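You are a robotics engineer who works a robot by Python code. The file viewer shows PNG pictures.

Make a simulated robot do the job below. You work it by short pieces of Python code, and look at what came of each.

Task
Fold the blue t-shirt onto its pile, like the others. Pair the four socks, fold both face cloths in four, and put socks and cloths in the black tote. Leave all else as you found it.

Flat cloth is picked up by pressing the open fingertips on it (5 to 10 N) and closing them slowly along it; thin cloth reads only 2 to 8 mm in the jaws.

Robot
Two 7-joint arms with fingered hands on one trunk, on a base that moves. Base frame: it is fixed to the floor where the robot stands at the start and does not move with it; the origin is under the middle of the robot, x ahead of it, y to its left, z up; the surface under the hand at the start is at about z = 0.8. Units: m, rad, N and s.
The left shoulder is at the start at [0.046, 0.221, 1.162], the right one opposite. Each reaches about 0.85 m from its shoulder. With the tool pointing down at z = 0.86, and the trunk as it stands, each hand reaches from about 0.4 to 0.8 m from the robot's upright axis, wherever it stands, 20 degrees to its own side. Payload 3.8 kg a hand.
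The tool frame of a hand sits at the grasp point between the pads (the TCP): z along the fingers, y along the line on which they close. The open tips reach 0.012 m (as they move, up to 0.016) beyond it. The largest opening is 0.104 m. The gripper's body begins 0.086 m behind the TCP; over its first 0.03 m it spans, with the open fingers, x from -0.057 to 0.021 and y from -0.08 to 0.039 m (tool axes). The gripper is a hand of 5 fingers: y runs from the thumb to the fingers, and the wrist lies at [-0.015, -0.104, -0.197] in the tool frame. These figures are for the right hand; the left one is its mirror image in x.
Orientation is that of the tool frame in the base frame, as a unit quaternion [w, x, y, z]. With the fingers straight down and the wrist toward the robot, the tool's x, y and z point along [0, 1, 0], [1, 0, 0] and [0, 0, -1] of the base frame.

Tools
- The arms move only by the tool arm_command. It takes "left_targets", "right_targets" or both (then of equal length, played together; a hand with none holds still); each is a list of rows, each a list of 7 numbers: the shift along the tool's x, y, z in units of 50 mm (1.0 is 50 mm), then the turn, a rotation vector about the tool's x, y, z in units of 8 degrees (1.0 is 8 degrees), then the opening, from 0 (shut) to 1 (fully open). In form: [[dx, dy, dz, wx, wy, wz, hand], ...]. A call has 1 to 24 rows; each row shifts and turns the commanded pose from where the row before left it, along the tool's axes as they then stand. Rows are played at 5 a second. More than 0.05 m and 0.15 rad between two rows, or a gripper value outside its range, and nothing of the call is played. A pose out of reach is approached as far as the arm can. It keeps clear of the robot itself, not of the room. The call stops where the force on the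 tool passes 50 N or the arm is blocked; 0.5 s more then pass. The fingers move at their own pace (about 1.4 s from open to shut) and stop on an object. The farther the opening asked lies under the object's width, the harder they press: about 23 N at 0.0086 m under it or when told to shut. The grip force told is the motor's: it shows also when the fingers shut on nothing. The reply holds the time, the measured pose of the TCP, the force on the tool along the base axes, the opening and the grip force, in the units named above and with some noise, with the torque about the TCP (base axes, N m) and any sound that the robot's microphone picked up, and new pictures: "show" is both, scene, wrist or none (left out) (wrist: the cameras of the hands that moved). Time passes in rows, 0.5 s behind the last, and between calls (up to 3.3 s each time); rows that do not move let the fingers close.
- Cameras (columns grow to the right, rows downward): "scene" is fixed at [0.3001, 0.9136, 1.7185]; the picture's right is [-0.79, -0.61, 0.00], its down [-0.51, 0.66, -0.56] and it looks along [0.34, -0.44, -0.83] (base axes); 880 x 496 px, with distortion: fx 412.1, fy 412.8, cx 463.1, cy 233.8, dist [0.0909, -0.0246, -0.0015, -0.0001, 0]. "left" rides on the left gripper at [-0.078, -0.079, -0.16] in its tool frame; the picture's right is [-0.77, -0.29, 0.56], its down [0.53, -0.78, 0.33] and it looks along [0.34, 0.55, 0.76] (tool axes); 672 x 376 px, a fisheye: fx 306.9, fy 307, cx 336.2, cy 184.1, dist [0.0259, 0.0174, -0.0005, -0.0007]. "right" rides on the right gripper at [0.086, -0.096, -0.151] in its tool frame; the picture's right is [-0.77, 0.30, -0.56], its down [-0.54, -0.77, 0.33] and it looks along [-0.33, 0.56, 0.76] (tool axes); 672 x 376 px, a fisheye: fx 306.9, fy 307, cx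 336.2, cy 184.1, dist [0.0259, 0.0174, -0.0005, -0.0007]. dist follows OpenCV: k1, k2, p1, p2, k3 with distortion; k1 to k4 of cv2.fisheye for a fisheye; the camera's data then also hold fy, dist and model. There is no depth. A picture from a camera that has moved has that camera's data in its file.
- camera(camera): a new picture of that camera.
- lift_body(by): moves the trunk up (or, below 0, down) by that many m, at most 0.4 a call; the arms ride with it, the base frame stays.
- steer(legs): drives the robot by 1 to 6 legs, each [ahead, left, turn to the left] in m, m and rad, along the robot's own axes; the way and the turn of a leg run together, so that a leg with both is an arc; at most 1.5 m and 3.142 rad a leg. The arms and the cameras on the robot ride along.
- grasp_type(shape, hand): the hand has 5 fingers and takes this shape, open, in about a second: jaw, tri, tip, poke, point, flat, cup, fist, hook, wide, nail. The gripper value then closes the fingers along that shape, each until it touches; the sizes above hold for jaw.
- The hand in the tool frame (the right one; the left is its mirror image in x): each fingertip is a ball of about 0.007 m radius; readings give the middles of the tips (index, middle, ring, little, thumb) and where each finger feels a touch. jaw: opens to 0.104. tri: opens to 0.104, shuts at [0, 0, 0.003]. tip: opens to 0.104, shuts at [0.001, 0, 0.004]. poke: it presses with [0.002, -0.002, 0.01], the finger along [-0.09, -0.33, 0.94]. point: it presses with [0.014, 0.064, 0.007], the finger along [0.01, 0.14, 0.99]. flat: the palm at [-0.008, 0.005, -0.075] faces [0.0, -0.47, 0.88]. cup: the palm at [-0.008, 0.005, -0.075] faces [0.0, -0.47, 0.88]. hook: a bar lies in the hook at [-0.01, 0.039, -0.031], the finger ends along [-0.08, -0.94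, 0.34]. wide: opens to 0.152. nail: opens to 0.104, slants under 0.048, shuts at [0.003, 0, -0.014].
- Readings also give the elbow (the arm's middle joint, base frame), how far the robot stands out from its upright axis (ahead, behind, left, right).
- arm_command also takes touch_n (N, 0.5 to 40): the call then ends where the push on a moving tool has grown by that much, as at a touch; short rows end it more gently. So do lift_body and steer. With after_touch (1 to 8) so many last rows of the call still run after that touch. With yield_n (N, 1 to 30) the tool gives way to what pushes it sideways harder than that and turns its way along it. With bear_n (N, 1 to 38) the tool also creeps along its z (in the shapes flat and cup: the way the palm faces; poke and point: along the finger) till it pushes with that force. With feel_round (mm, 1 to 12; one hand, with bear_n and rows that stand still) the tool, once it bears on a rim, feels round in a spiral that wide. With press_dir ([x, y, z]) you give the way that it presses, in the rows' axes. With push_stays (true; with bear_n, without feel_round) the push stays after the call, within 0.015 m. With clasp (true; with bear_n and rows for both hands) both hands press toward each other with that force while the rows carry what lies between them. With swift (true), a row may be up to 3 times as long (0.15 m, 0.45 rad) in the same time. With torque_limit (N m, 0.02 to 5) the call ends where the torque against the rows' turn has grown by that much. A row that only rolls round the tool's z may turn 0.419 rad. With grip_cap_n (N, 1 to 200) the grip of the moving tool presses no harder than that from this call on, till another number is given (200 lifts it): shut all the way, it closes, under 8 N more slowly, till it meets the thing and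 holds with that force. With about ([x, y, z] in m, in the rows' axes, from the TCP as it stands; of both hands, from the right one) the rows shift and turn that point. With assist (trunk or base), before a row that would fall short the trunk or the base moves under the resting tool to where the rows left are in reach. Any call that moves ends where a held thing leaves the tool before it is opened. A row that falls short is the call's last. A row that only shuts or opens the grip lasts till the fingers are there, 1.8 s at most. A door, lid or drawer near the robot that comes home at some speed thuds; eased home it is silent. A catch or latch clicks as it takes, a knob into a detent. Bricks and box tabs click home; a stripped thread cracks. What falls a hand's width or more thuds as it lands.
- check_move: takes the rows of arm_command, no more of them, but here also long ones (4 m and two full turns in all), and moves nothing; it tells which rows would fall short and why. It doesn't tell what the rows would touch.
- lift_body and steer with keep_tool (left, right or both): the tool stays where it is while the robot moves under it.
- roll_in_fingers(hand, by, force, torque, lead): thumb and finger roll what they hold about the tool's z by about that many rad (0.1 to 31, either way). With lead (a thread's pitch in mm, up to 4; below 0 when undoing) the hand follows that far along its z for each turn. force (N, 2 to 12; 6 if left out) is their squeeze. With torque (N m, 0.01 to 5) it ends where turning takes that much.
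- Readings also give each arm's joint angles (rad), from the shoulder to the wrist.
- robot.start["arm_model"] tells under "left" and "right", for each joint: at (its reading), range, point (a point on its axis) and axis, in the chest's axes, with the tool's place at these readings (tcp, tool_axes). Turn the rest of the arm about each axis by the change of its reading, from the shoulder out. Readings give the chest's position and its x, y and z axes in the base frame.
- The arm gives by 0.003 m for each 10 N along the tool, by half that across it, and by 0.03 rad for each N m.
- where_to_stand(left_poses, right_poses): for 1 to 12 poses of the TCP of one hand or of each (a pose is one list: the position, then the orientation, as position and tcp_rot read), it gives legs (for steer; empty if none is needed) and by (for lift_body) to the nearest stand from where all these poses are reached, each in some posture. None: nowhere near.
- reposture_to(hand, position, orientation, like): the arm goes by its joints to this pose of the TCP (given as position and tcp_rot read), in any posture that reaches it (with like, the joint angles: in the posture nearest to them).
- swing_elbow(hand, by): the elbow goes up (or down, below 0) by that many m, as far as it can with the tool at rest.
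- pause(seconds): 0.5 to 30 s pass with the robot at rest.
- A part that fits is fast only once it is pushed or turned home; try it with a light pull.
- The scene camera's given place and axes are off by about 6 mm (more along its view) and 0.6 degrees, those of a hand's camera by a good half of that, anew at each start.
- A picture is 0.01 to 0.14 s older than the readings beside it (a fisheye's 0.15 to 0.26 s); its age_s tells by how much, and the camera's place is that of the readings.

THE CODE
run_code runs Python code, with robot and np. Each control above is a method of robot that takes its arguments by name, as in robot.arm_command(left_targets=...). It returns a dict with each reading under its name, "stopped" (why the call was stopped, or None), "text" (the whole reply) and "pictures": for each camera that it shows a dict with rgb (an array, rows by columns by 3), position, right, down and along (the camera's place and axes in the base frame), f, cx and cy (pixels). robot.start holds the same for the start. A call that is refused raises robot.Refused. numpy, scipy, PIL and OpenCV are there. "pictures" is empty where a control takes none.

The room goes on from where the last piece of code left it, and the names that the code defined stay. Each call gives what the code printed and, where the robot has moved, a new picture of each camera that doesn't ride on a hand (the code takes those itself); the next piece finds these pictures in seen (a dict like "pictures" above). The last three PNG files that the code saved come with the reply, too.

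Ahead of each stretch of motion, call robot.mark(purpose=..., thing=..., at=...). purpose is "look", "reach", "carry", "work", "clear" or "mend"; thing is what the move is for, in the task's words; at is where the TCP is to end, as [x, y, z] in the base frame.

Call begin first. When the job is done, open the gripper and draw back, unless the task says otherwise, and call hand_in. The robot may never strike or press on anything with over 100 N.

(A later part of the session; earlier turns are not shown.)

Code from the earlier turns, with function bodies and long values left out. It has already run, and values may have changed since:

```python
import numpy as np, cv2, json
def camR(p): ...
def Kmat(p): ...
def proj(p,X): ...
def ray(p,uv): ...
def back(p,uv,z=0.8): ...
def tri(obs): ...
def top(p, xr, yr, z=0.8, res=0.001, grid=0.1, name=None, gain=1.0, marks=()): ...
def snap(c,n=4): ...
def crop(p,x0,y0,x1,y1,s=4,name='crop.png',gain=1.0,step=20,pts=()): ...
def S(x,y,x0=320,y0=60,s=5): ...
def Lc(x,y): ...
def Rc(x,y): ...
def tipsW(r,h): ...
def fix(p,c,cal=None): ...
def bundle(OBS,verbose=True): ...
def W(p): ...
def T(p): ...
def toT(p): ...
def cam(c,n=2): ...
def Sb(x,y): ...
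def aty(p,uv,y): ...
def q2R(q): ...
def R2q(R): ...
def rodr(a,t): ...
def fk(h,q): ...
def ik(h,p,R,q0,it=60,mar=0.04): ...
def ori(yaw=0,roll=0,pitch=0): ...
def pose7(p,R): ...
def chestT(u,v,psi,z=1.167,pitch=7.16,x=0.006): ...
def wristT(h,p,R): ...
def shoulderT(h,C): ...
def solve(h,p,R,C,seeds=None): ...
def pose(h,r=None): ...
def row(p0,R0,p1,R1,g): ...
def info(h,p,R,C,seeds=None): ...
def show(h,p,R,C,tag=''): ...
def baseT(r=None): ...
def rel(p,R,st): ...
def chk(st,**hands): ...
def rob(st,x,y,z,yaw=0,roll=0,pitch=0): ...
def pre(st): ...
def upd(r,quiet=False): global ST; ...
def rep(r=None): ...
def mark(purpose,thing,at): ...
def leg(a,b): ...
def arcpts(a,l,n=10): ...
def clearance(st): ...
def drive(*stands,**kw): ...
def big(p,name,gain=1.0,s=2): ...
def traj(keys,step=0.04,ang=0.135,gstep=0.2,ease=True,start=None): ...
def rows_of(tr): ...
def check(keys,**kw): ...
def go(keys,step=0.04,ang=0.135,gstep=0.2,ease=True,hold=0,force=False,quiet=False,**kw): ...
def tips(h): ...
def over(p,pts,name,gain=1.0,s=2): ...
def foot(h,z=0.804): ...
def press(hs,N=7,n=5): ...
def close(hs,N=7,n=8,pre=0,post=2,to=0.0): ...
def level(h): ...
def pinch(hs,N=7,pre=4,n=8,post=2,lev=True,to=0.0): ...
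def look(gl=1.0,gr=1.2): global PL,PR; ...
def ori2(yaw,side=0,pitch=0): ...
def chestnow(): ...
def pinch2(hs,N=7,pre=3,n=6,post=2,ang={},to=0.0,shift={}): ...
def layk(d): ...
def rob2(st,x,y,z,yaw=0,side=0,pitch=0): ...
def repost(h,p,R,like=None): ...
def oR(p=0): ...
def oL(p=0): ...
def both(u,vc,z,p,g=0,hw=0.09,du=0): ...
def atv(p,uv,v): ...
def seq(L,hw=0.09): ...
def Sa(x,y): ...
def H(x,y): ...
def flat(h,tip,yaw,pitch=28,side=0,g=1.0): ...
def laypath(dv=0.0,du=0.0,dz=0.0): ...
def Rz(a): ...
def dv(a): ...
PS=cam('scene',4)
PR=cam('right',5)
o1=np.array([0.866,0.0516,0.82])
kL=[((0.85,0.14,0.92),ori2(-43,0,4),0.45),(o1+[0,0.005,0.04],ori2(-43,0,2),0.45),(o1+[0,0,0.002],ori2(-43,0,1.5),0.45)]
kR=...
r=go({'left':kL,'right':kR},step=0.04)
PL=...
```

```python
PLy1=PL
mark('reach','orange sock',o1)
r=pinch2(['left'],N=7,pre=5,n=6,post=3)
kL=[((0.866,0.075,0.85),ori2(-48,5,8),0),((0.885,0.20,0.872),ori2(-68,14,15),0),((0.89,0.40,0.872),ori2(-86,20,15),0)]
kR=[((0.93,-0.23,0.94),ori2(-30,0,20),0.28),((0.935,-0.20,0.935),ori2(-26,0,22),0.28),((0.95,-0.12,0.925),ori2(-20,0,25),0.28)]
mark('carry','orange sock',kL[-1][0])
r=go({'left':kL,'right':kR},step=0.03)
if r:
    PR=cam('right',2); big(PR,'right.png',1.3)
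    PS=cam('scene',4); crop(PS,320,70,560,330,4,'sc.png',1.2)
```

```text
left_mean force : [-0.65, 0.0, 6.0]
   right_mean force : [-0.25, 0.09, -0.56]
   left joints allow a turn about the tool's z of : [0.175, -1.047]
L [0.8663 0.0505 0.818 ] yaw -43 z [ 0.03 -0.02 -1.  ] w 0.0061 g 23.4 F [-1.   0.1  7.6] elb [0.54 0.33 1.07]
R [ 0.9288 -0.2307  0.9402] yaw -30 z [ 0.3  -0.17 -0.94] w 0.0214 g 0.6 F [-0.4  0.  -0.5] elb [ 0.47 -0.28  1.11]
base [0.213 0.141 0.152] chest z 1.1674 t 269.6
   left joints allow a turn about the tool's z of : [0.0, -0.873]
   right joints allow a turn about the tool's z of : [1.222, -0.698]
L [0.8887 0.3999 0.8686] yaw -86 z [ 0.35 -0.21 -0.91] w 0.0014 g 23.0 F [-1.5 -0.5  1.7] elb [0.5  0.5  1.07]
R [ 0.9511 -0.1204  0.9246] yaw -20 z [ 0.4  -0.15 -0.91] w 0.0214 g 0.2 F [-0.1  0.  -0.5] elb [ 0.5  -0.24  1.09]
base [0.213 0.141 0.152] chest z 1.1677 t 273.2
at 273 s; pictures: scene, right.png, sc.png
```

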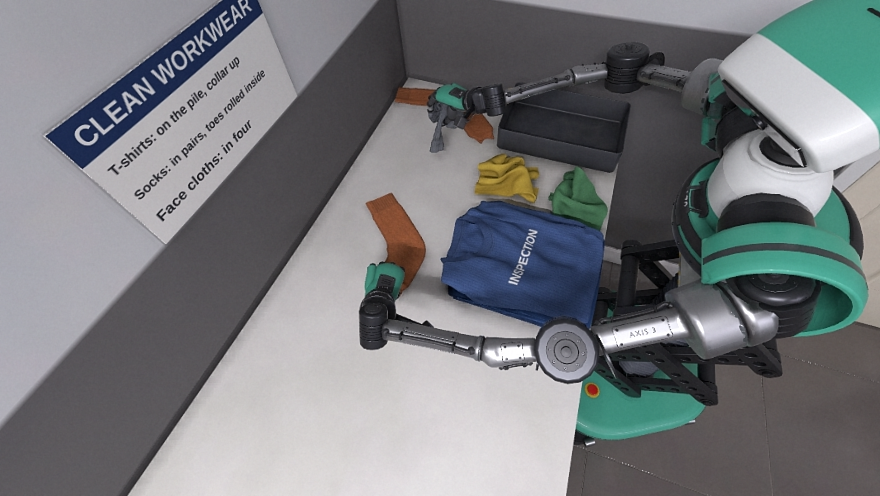

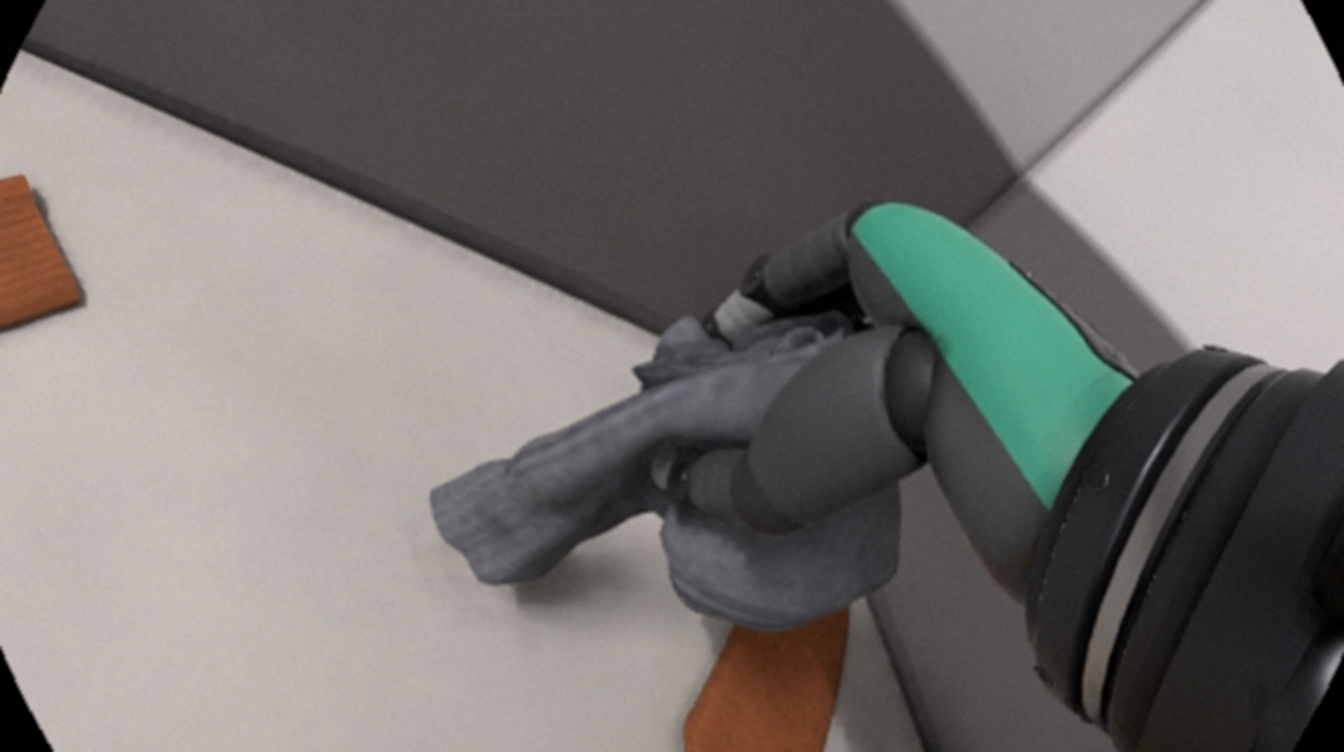

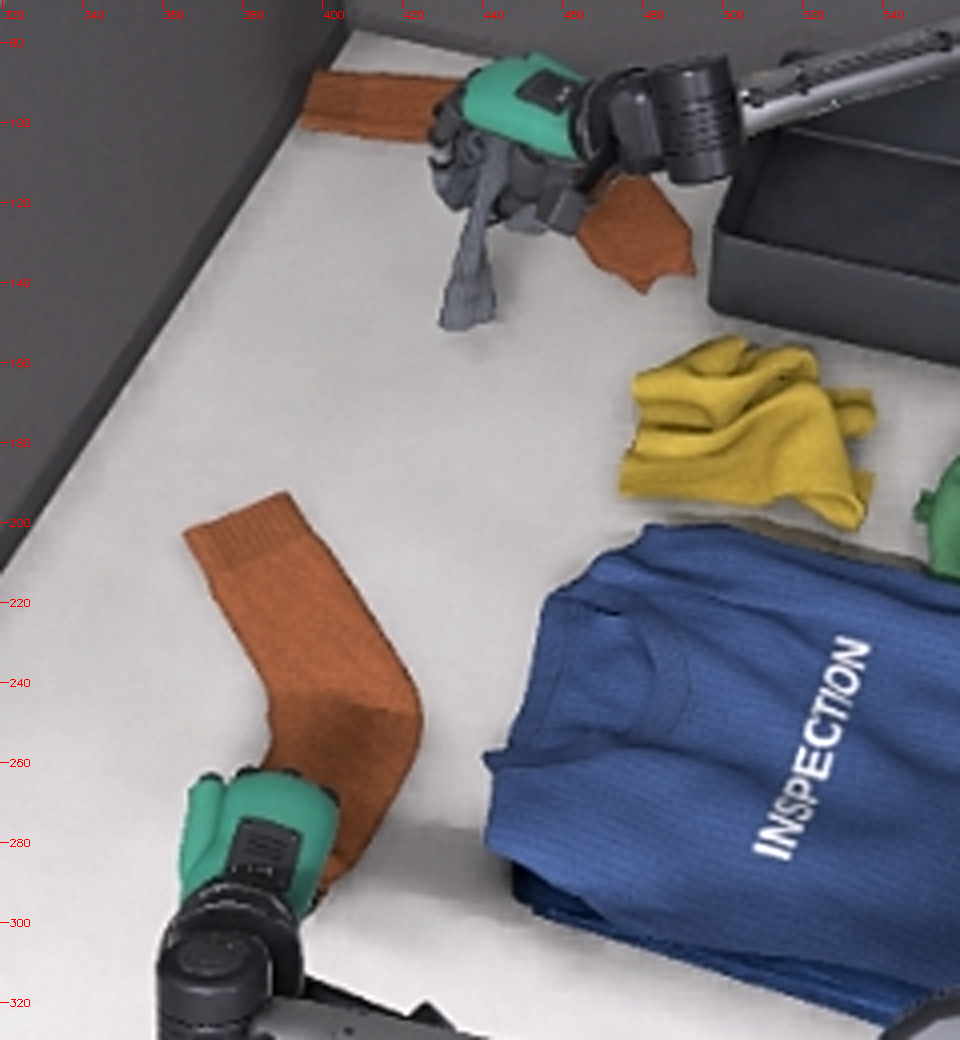

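```python
kR=[((0.945,-0.115,0.897),ori2(-20,0,25),0.28),((0.915,-0.092,0.862),ori2(-20,0,20),0.28),((0.885,-0.07,0.832),ori2(-20,0,10),0.28)]
mark('carry','grey socks',kR[-1][0])
r=go({'right':kR},step=0.02)
if r:
    PR=cam('right',2); big(PR,'right.png',1.3)
    PS=cam('scene',4); crop(PS,400,90,530,210,7,'sc.png',1.3)
```

```text
right joints allow a turn about the tool's z of : [1.222, -0.873]
L [0.8887 0.3998 0.8685] yaw -86 z [ 0.35 -0.21 -0.91] w 0.0014 g 23.0 F [-1.2 -0.5  1.7] elb [0.5  0.5  1.07]
R [ 0.8848 -0.0697  0.8311] yaw -20 z [ 0.16 -0.06 -0.98] w 0.0214 g 0.7 F [-0.2  0.1 -0.6] elb [ 0.49 -0.23  1.07]
base [0.213 0.141 0.152] chest z 1.1678 t 275.3
at 276 s; pictures: scene, right.png, sc.png
```

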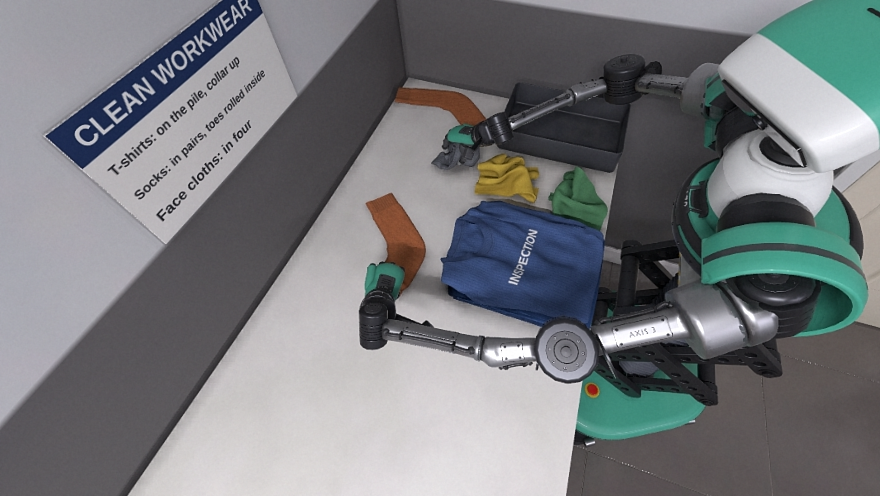

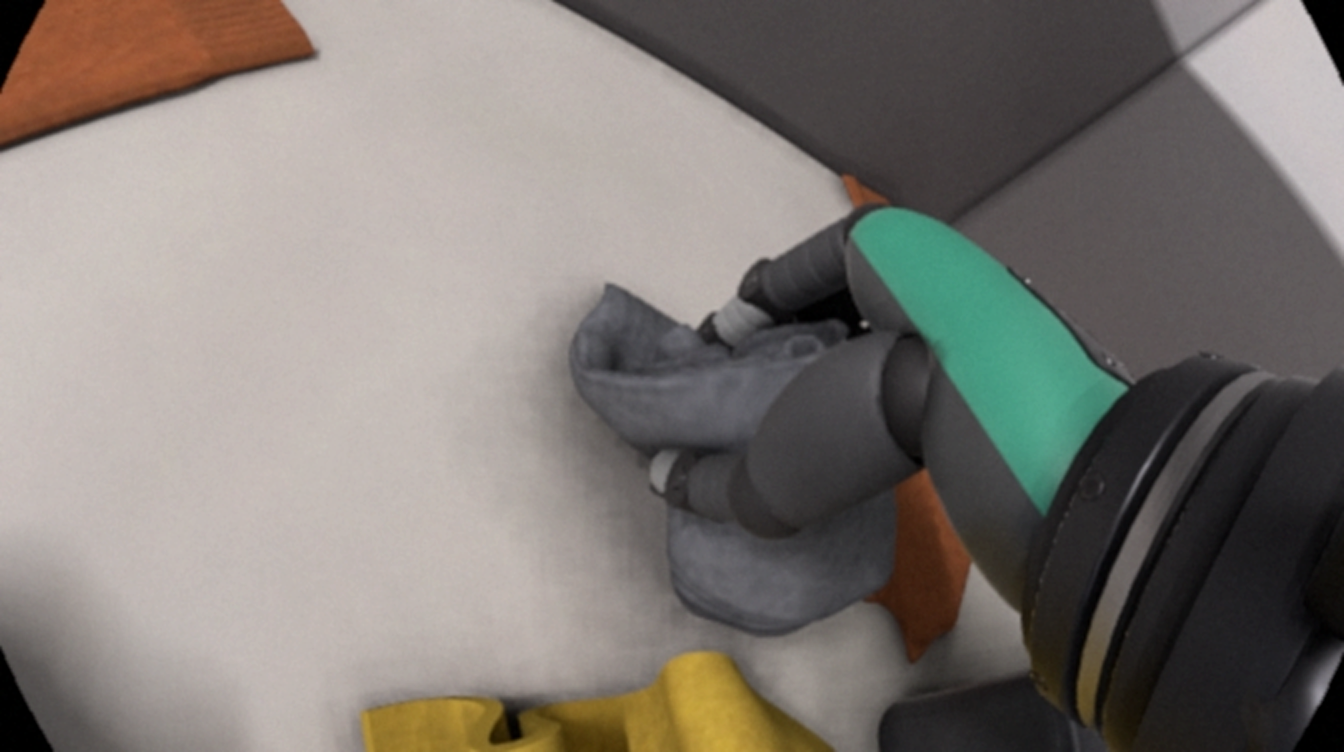

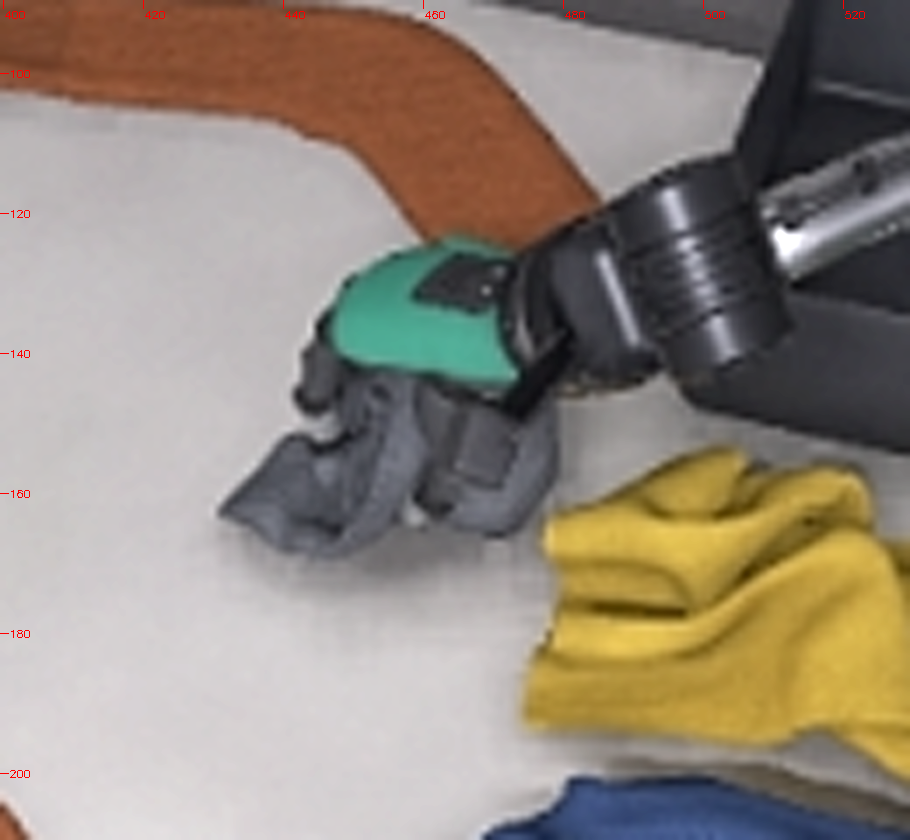

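```python
o2=np.array([0.865,-0.236,0.82])
kR=[((0.892,-0.066,0.826),ori2(-20,0,-12),0.3),((0.897,-0.068,0.828),ori2(-20,0,-14),0.95),((0.90,-0.07,0.905),ori2(-22,0,-5),0.95),((0.872,-0.20,0.905),ori2(-38,0,3),0.55)]
print(check({'right':kR+[(o2+[0,0,0.002],ori2(-43,0,1.5),0.45)]}))
mark('clear','grey socks',kR[-1][0])
r=go({'right':kR},step=0.035,gstep=0.13)
if r:
    PR=cam('right',2); big(PR,'right.png',1.3)
    PS=cam('scene',4); crop(PS,400,90,530,210,7,'sc.png',1.3)
```

```text
(15, 'every row is in reach')
   right joints allow a turn about the tool's z of : [1.047, -1.745]
L [0.8887 0.3998 0.8685] yaw -86 z [ 0.35 -0.21 -0.91] w 0.0014 g 23.2 F [-1.3 -0.5  1.8] elb [0.5  0.5  1.07]
R [ 0.8722 -0.2001  0.9049] yaw -38 z [ 0.04 -0.03 -1.  ] w 0.0563 g 0.1 F [-0.1  0.4 -0.1] elb [ 0.47 -0.28  1.11]
base [0.213 0.141 0.152] chest z 1.1677 t 279.2
at 279 s; pictures: scene, right.png, sc.png
```

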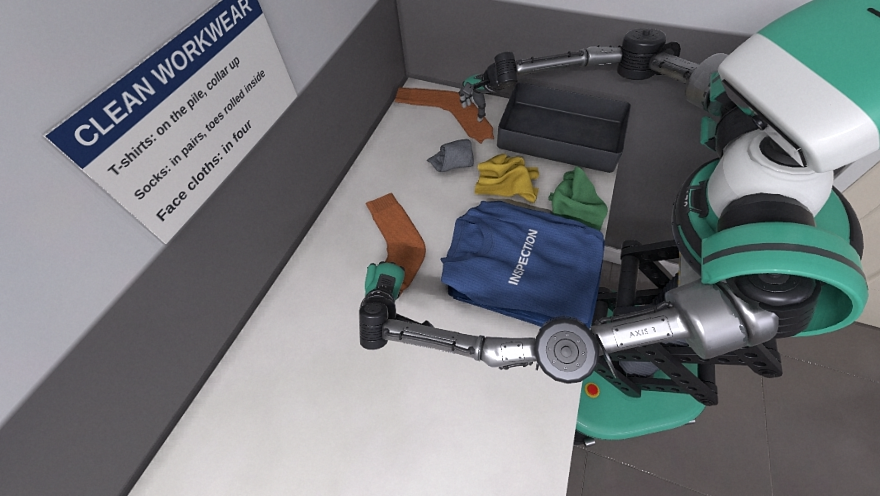

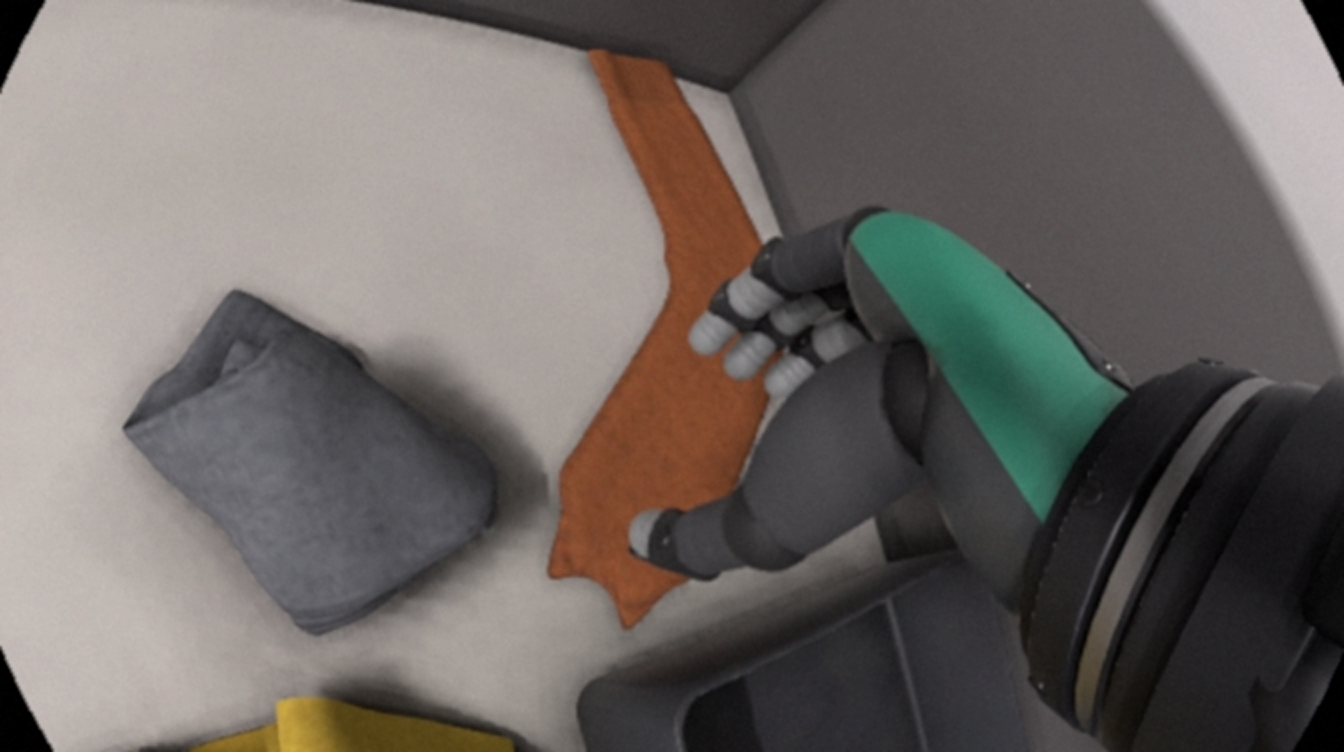

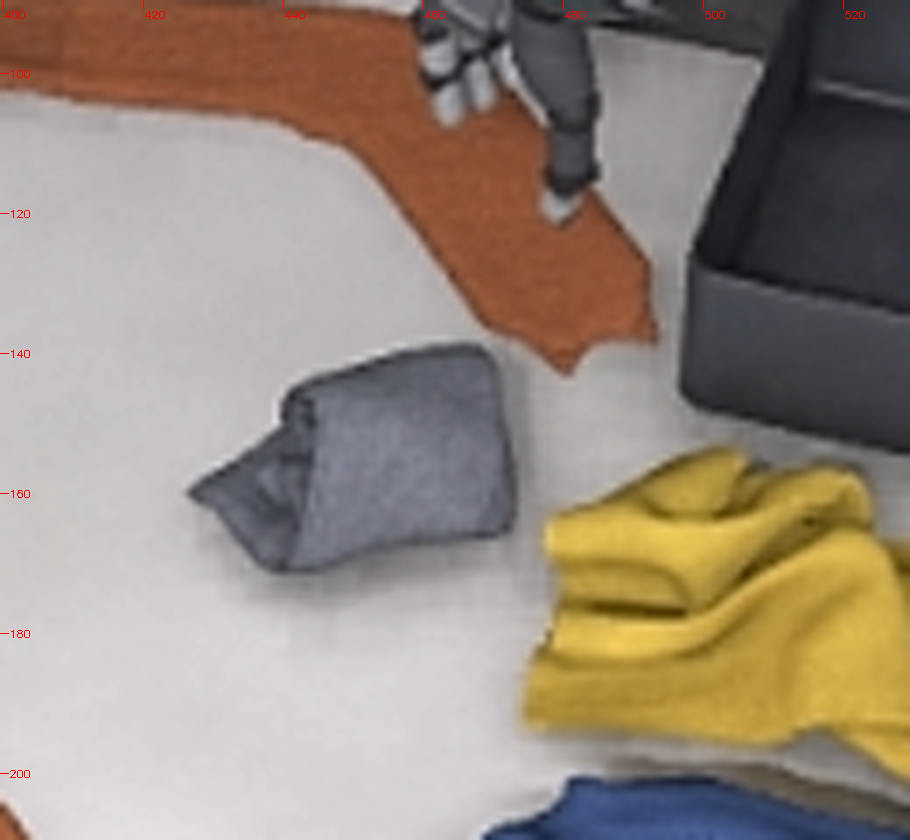

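```python
PRg=PR
print([back(PR,uv,0.803).round(3) for uv in [(275,287),(313,313)]])
mark('reach','orange sock',o2)
r=go({'right':[(o2+[0,0.004,0.04],ori2(-43,0,2),0.45),(o2+[0,0,0.002],ori2(-43,0,1.5),0.45)]},step=0.03,quiet=True)
r=pinch2(['right'],N=7,pre=5,n=6,post=3)
kR=[((0.875,-0.245,0.88),ori2(-42,0,8),0),((0.925,-0.28,1.02),ori2(-35,0,25),0),((0.95,-0.285,1.13),ori2(-28,0,38),0),((0.945,-0.26,1.215),ori2(-26,0,42),0)]
mark('carry','orange sock',kR[-1][0])
r=go({'right':kR},step=0.035)
if r:
    PR=cam('right',2); big(PR,'right.png',1.4)
    PS=cam('scene',3); crop(PS,370,0,530,180,5,'sc.png',1.3)
    PL=cam('left',2); big(PL,'left.png',1.1)
```

```text
[array([ 0.837, -0.183,  0.803]), array([ 0.806, -0.214,  0.803])]
   left_mean force : [-1.29, -0.83, 1.54]
   right_mean force : [-0.15, 0.08, 5.49]
   right joints allow a turn about the tool's z of : [0.873, -1.571]
L [0.8876 0.4006 0.8689] yaw -86 z [ 0.35 -0.21 -0.91] w 0.0014 g 23.1 F [-1.7 -0.6  1.7] elb [0.5  0.5  1.08]
R [ 0.8659 -0.236   0.8136] yaw -43 z [ 0.03 -0.02 -1.  ] w 0.0077 g 22.7 F [-0.4  0.6  8.1] elb [ 0.47 -0.27  1.08]
base [0.213 0.141 0.152] chest z 1.168 t 284.7
   right joints allow a turn about the tool's z of : [1.396, -1.571]
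L [0.8886 0.3997 0.8684] yaw -86 z [ 0.35 -0.21 -0.91] w 0.0014 g 22.6 F [-1.5 -0.7  1.2] elb [0.5  0.5  1.07]
R [ 0.9489 -0.2606  1.2081] yaw -26 z [ 0.59 -0.29 -0.75] w 0.0038 g 23.2 F [-0.2  0.3 -0.8] elb [ 0.46 -0.29  1.18]
base [0.213 0.141 0.152] chest z 1.1663 t 288.1
at 289 s; pictures: scene, right.png, sc.png, left.png
```

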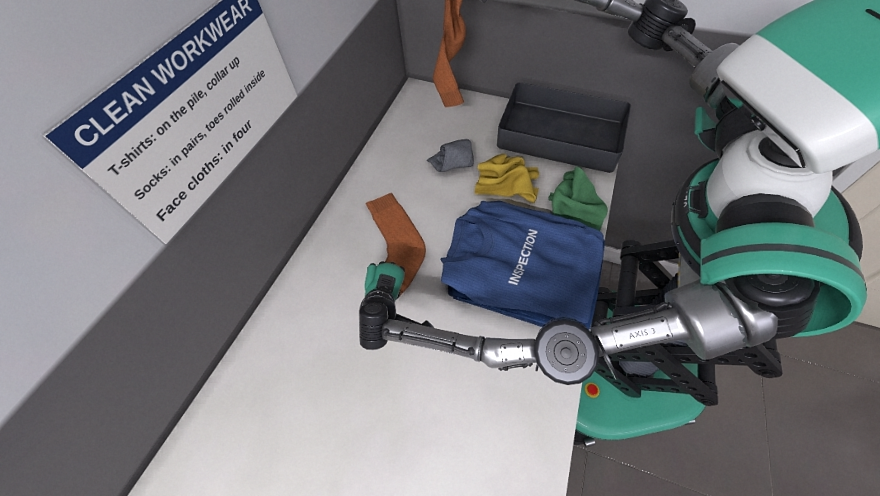

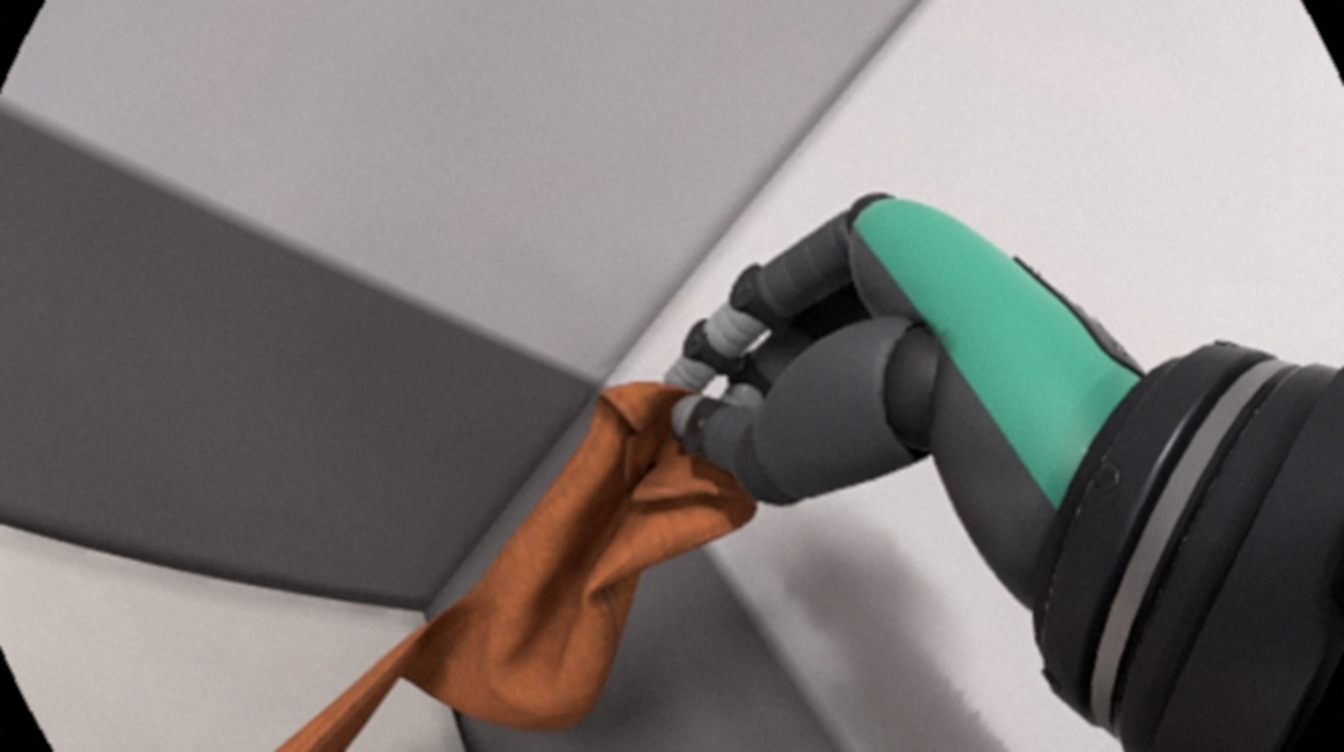

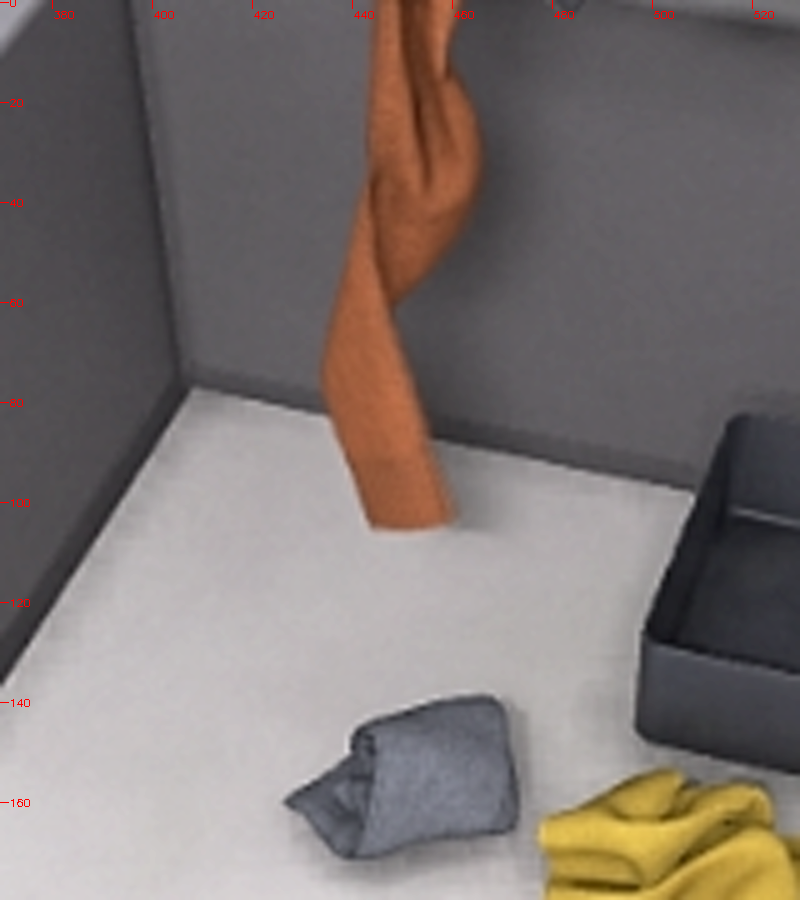

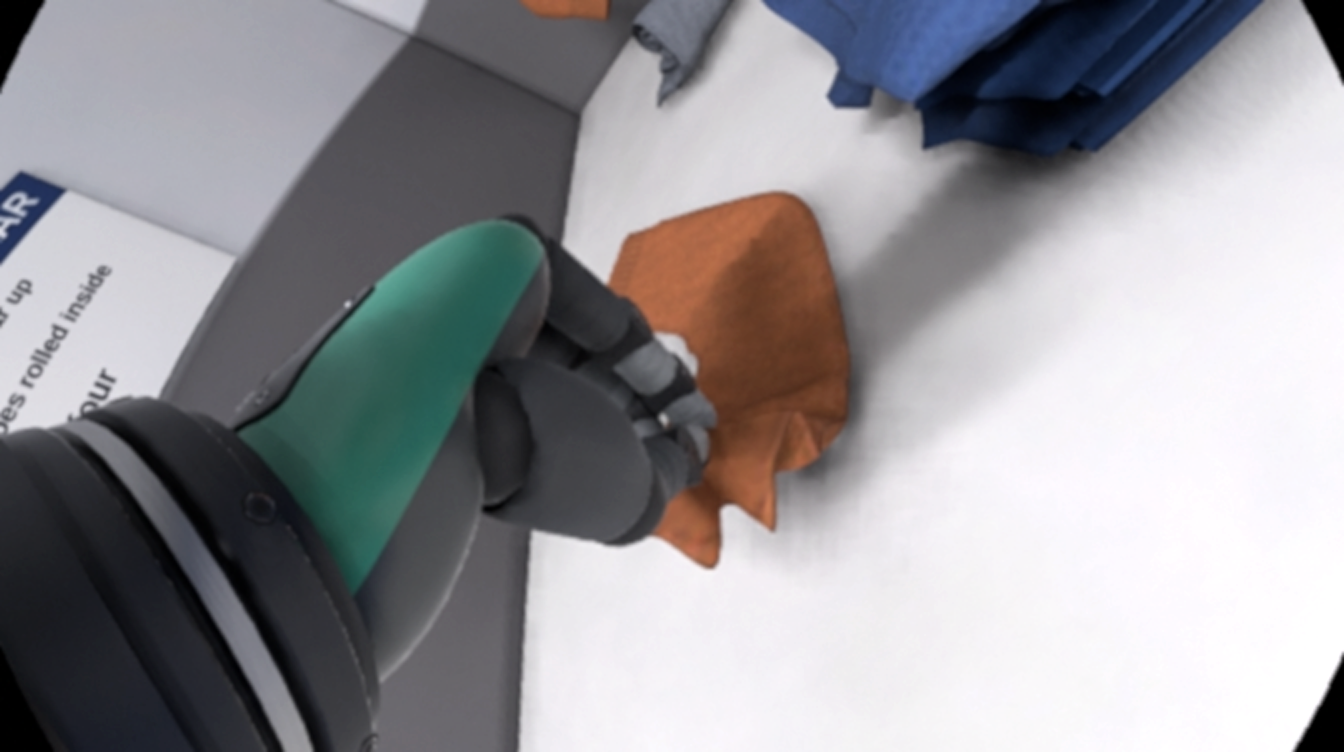

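```python
mark('carry','orange socks',(0.889,0.87,0.87))
r=drive((0.21,0.62,0))
PS=cam('scene',3)
top(PS,(0.5,1.1),(0.3,0.9),0.803,0.0008,0.05,'top.png',1.1)
PL=cam('left',2); big(PL,'left.png',1.0)
```

```text
L [0.8808 0.8689 0.8684] yaw -85 z [ 0.35 -0.21 -0.91] w 0.0014 g 23.5 F [-1.5  0.1  1.5] elb [0.49 0.96 1.07]
R [0.9469 0.2094 1.2091] yaw -25 z [ 0.6  -0.29 -0.75] w 0.0038 g 23.1 F [-0.1  0.4 -0.9] elb [0.46 0.17 1.18]
base [0.205 0.603 0.324] chest z 1.1665 t 292.4
at 293 s; pictures: scene, top.png, left.png
```

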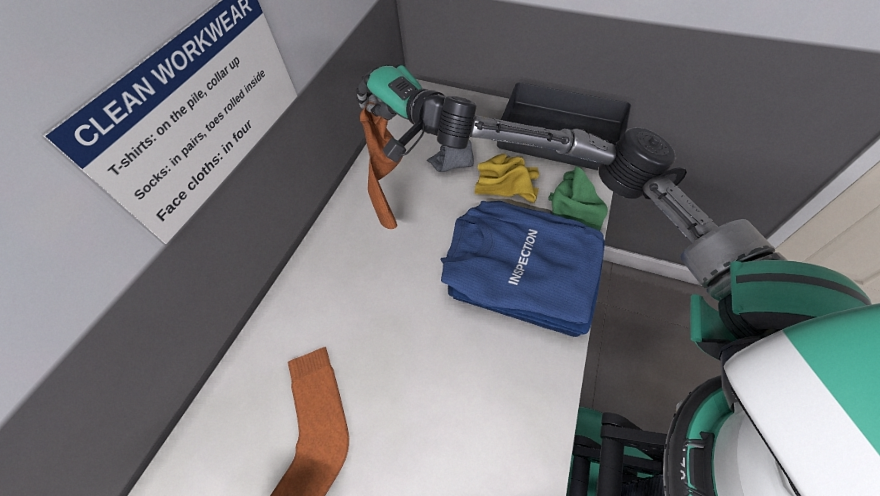

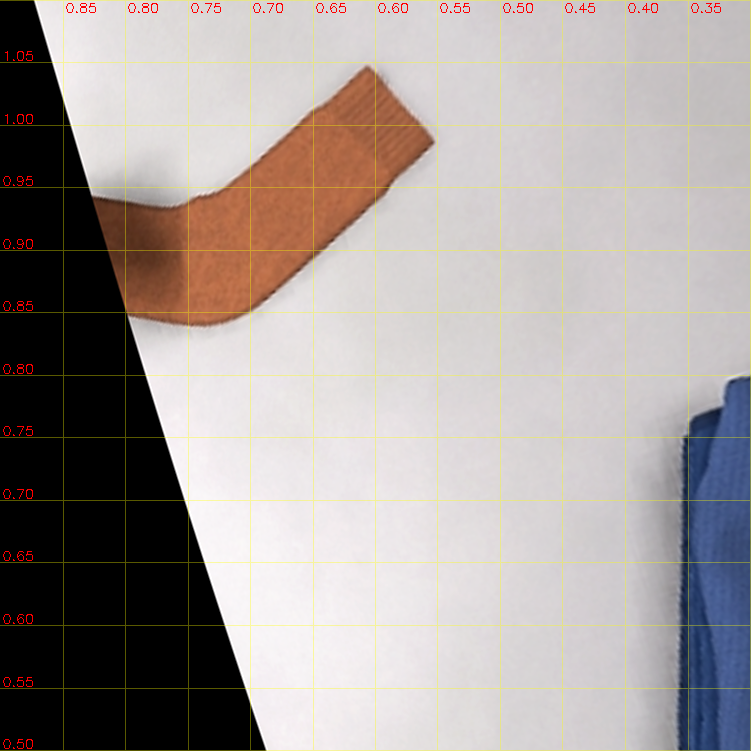

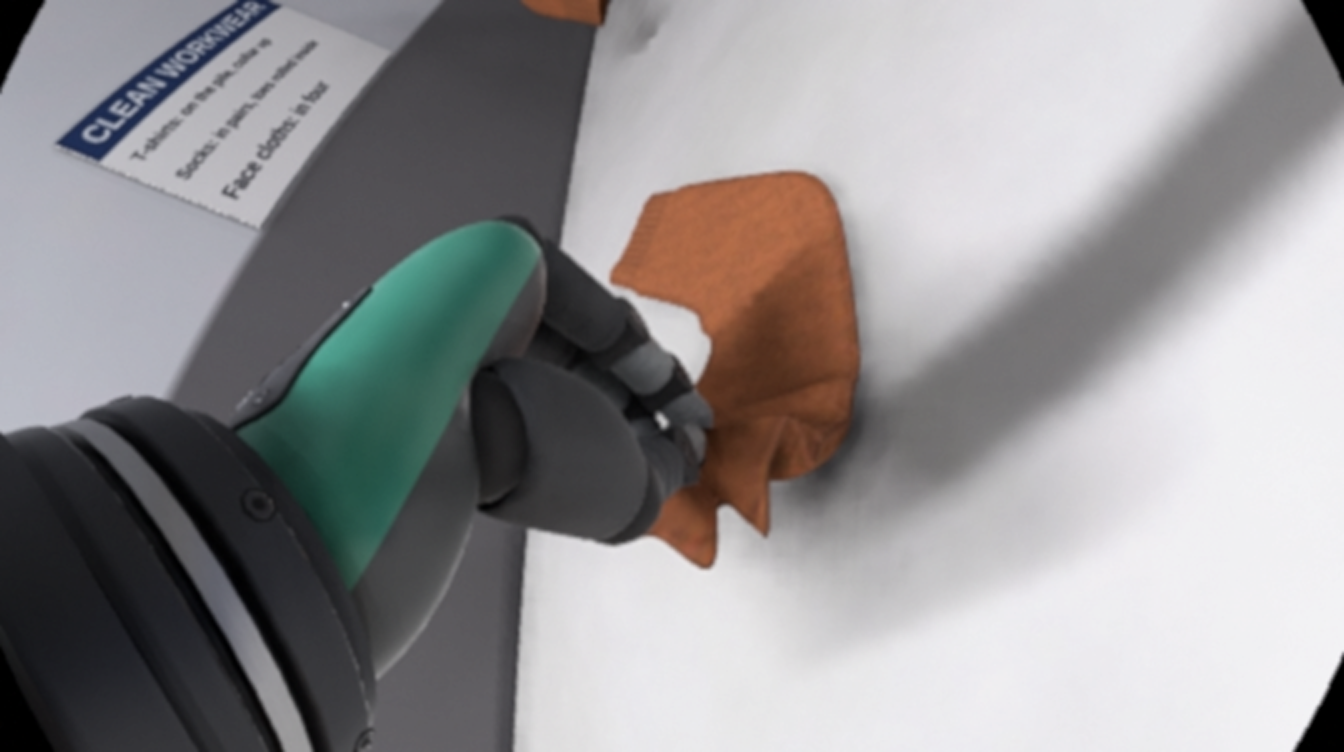

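```python
kL=[((0.80,0.885,0.86),ori2(-68,12,12),0),((0.70,0.855,0.855),ori2(-46,4,8),0),((0.625,0.77,0.85),ori2(-22,0,5),0),((0.585,0.66,0.847),ori2(-3,0,4),0),((0.552,0.565,0.84),ori2(10,0,4),0)]
mark('carry','orange sock',kL[-1][0])
r=go({'left':kL},step=0.032,ang=0.11)
if r:
    PS=cam('scene',3)
    top(PS,(0.45,0.95),(0.4,0.85),0.803,0.0006,0.05,'top.png',1.1)
    PL=cam('left',2); big(PL,'left.png',1.0)
```

```text
left joints allow a turn about the tool's z of : [4.887, 0.0]
L [0.5518 0.5646 0.8409] yaw 10 z [ 0.07  0.01 -1.  ] w 0.0014 g 22.7 F [ 0.   0.3 -0.4] elb [0.44 0.88 0.94]
R [0.947  0.2083 1.2087] yaw -25 z [ 0.6  -0.29 -0.75] w 0.0038 g 22.5 F [ 0.   0.4 -0.8] elb [0.46 0.17 1.18]
base [0.205 0.603 0.324] chest z 1.1663 t 297.1
at 298 s; pictures: scene, top.png, left.png
```

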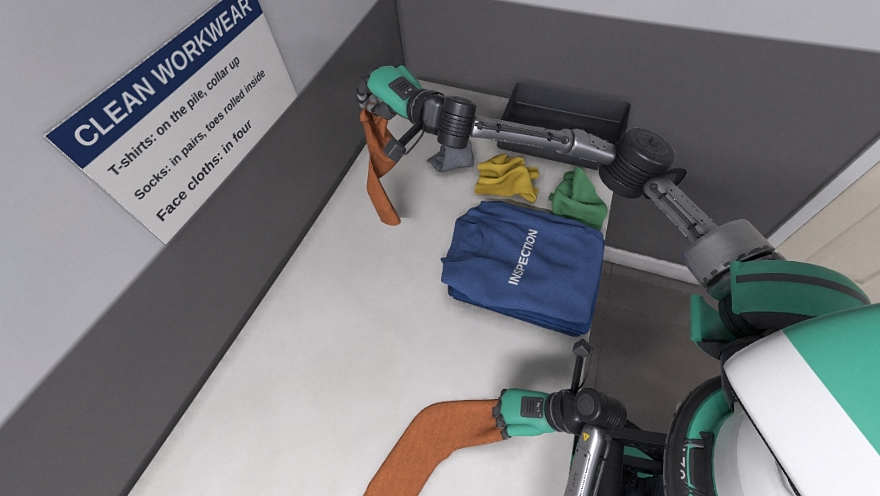

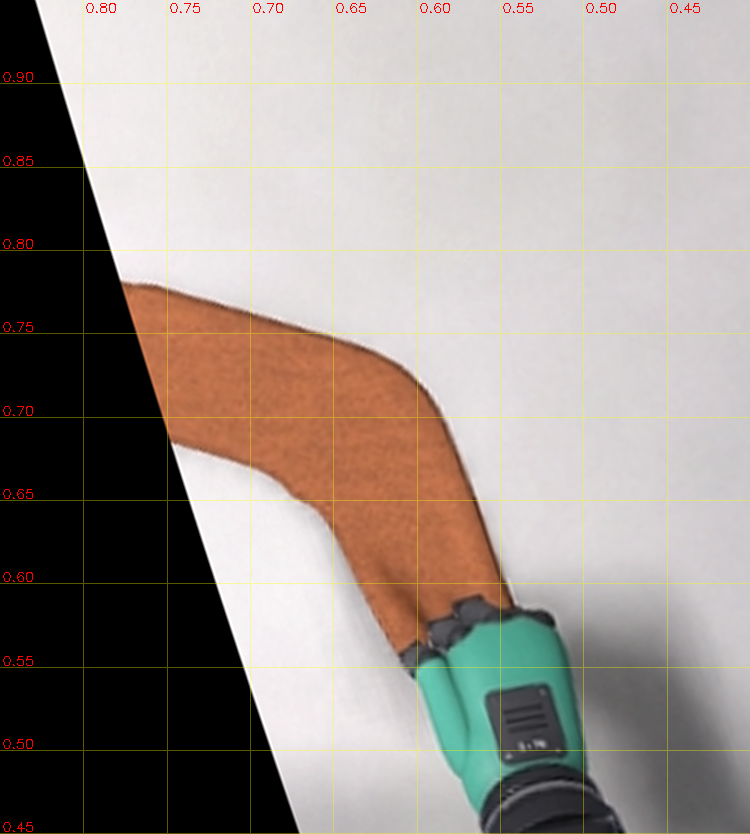

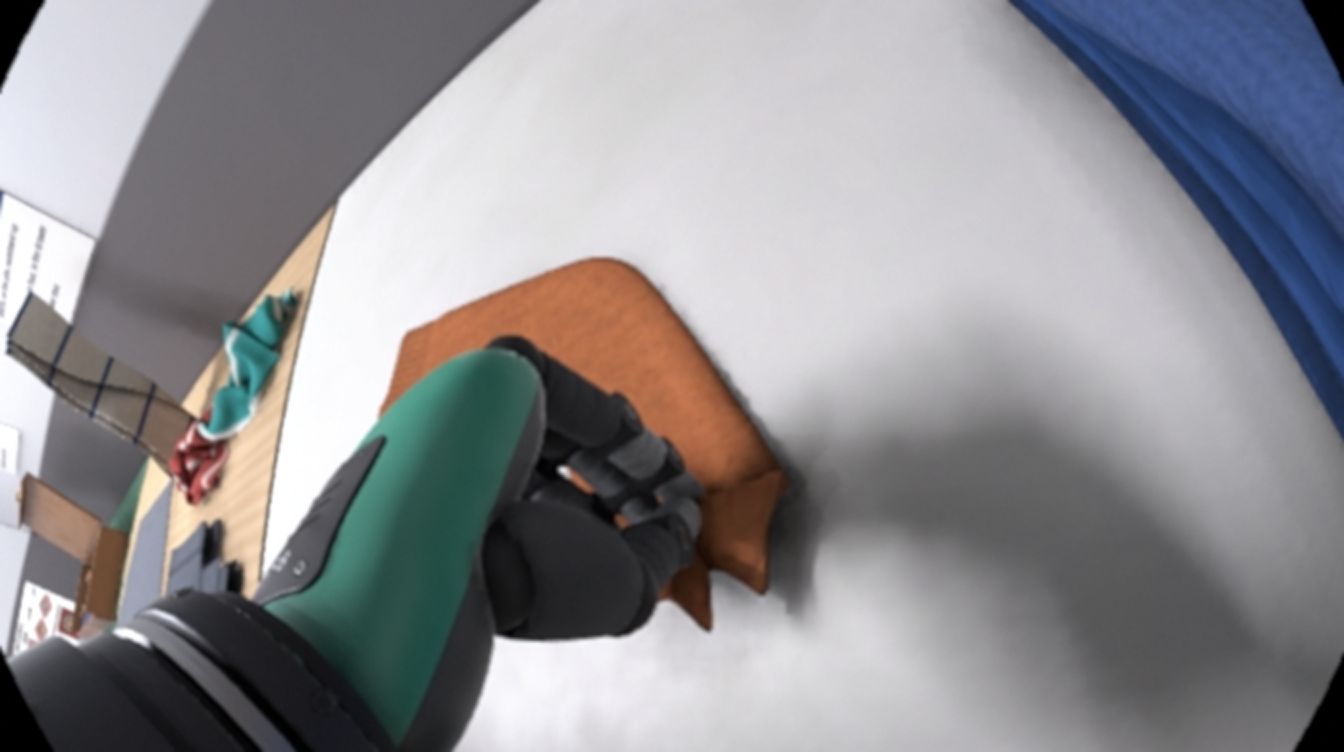

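```python
kL=[((0.545,0.52,0.828),ori2(-2,0,4),0)]
mark('carry','orange sock',kL[-1][0])
r=go({'left':kL},step=0.016,ang=0.08,quiet=True)
k2=[((0.544,0.519,0.826),ori2(0,0,4),0.45),((0.565,0.527,0.885),ori2(0,0,3),0.5),((0.69,0.68,0.94),ori2(-22,0,8),0.5),((0.69,0.98,0.95),ori2(-62,0,22),0.5)]
k3=[((0.947,0.21,1.209),ori2(-25,0,42),0),((0.945,0.22,1.209),ori2(-25,0,42),0),((0.93,0.32,1.209),ori2(-23,0,42),0),((0.88,0.52,1.205),ori2(-18,0,40),0)]
mark('clear','orange sock',k2[-1][0])
r=go({'left':k2,'right':k3},step=0.046,gstep=0.15)
if r:
    PS=cam('scene',3)
    top(PS,(0.45,0.9),(0.4,0.85),0.803,0.0006,0.05,'top.png',1.1)
    PL=cam('left',2); big(PL,'left.png',1.0)
```

```text
left joints allow a turn about the tool's z of : [2.094, -1.571]
   right joints allow a turn about the tool's z of : [1.571, -2.443]
L [0.6895 0.9804 0.9505] yaw -62 z [ 0.18 -0.33 -0.93] w 0.0507 g 0.1 F [-1.3 -0.4  1.4] elb [0.29 1.11 1.13]
R [0.8804 0.5206 1.205 ] yaw -18 z [ 0.61 -0.21 -0.77] w 0.0038 g 22.9 F [ 0.1  0.3 -0.5] elb [0.53 0.29 1.2 ]
base [0.205 0.603 0.324] chest z 1.1671 t 302.7
at 303 s; pictures: scene, top.png, left.png
```

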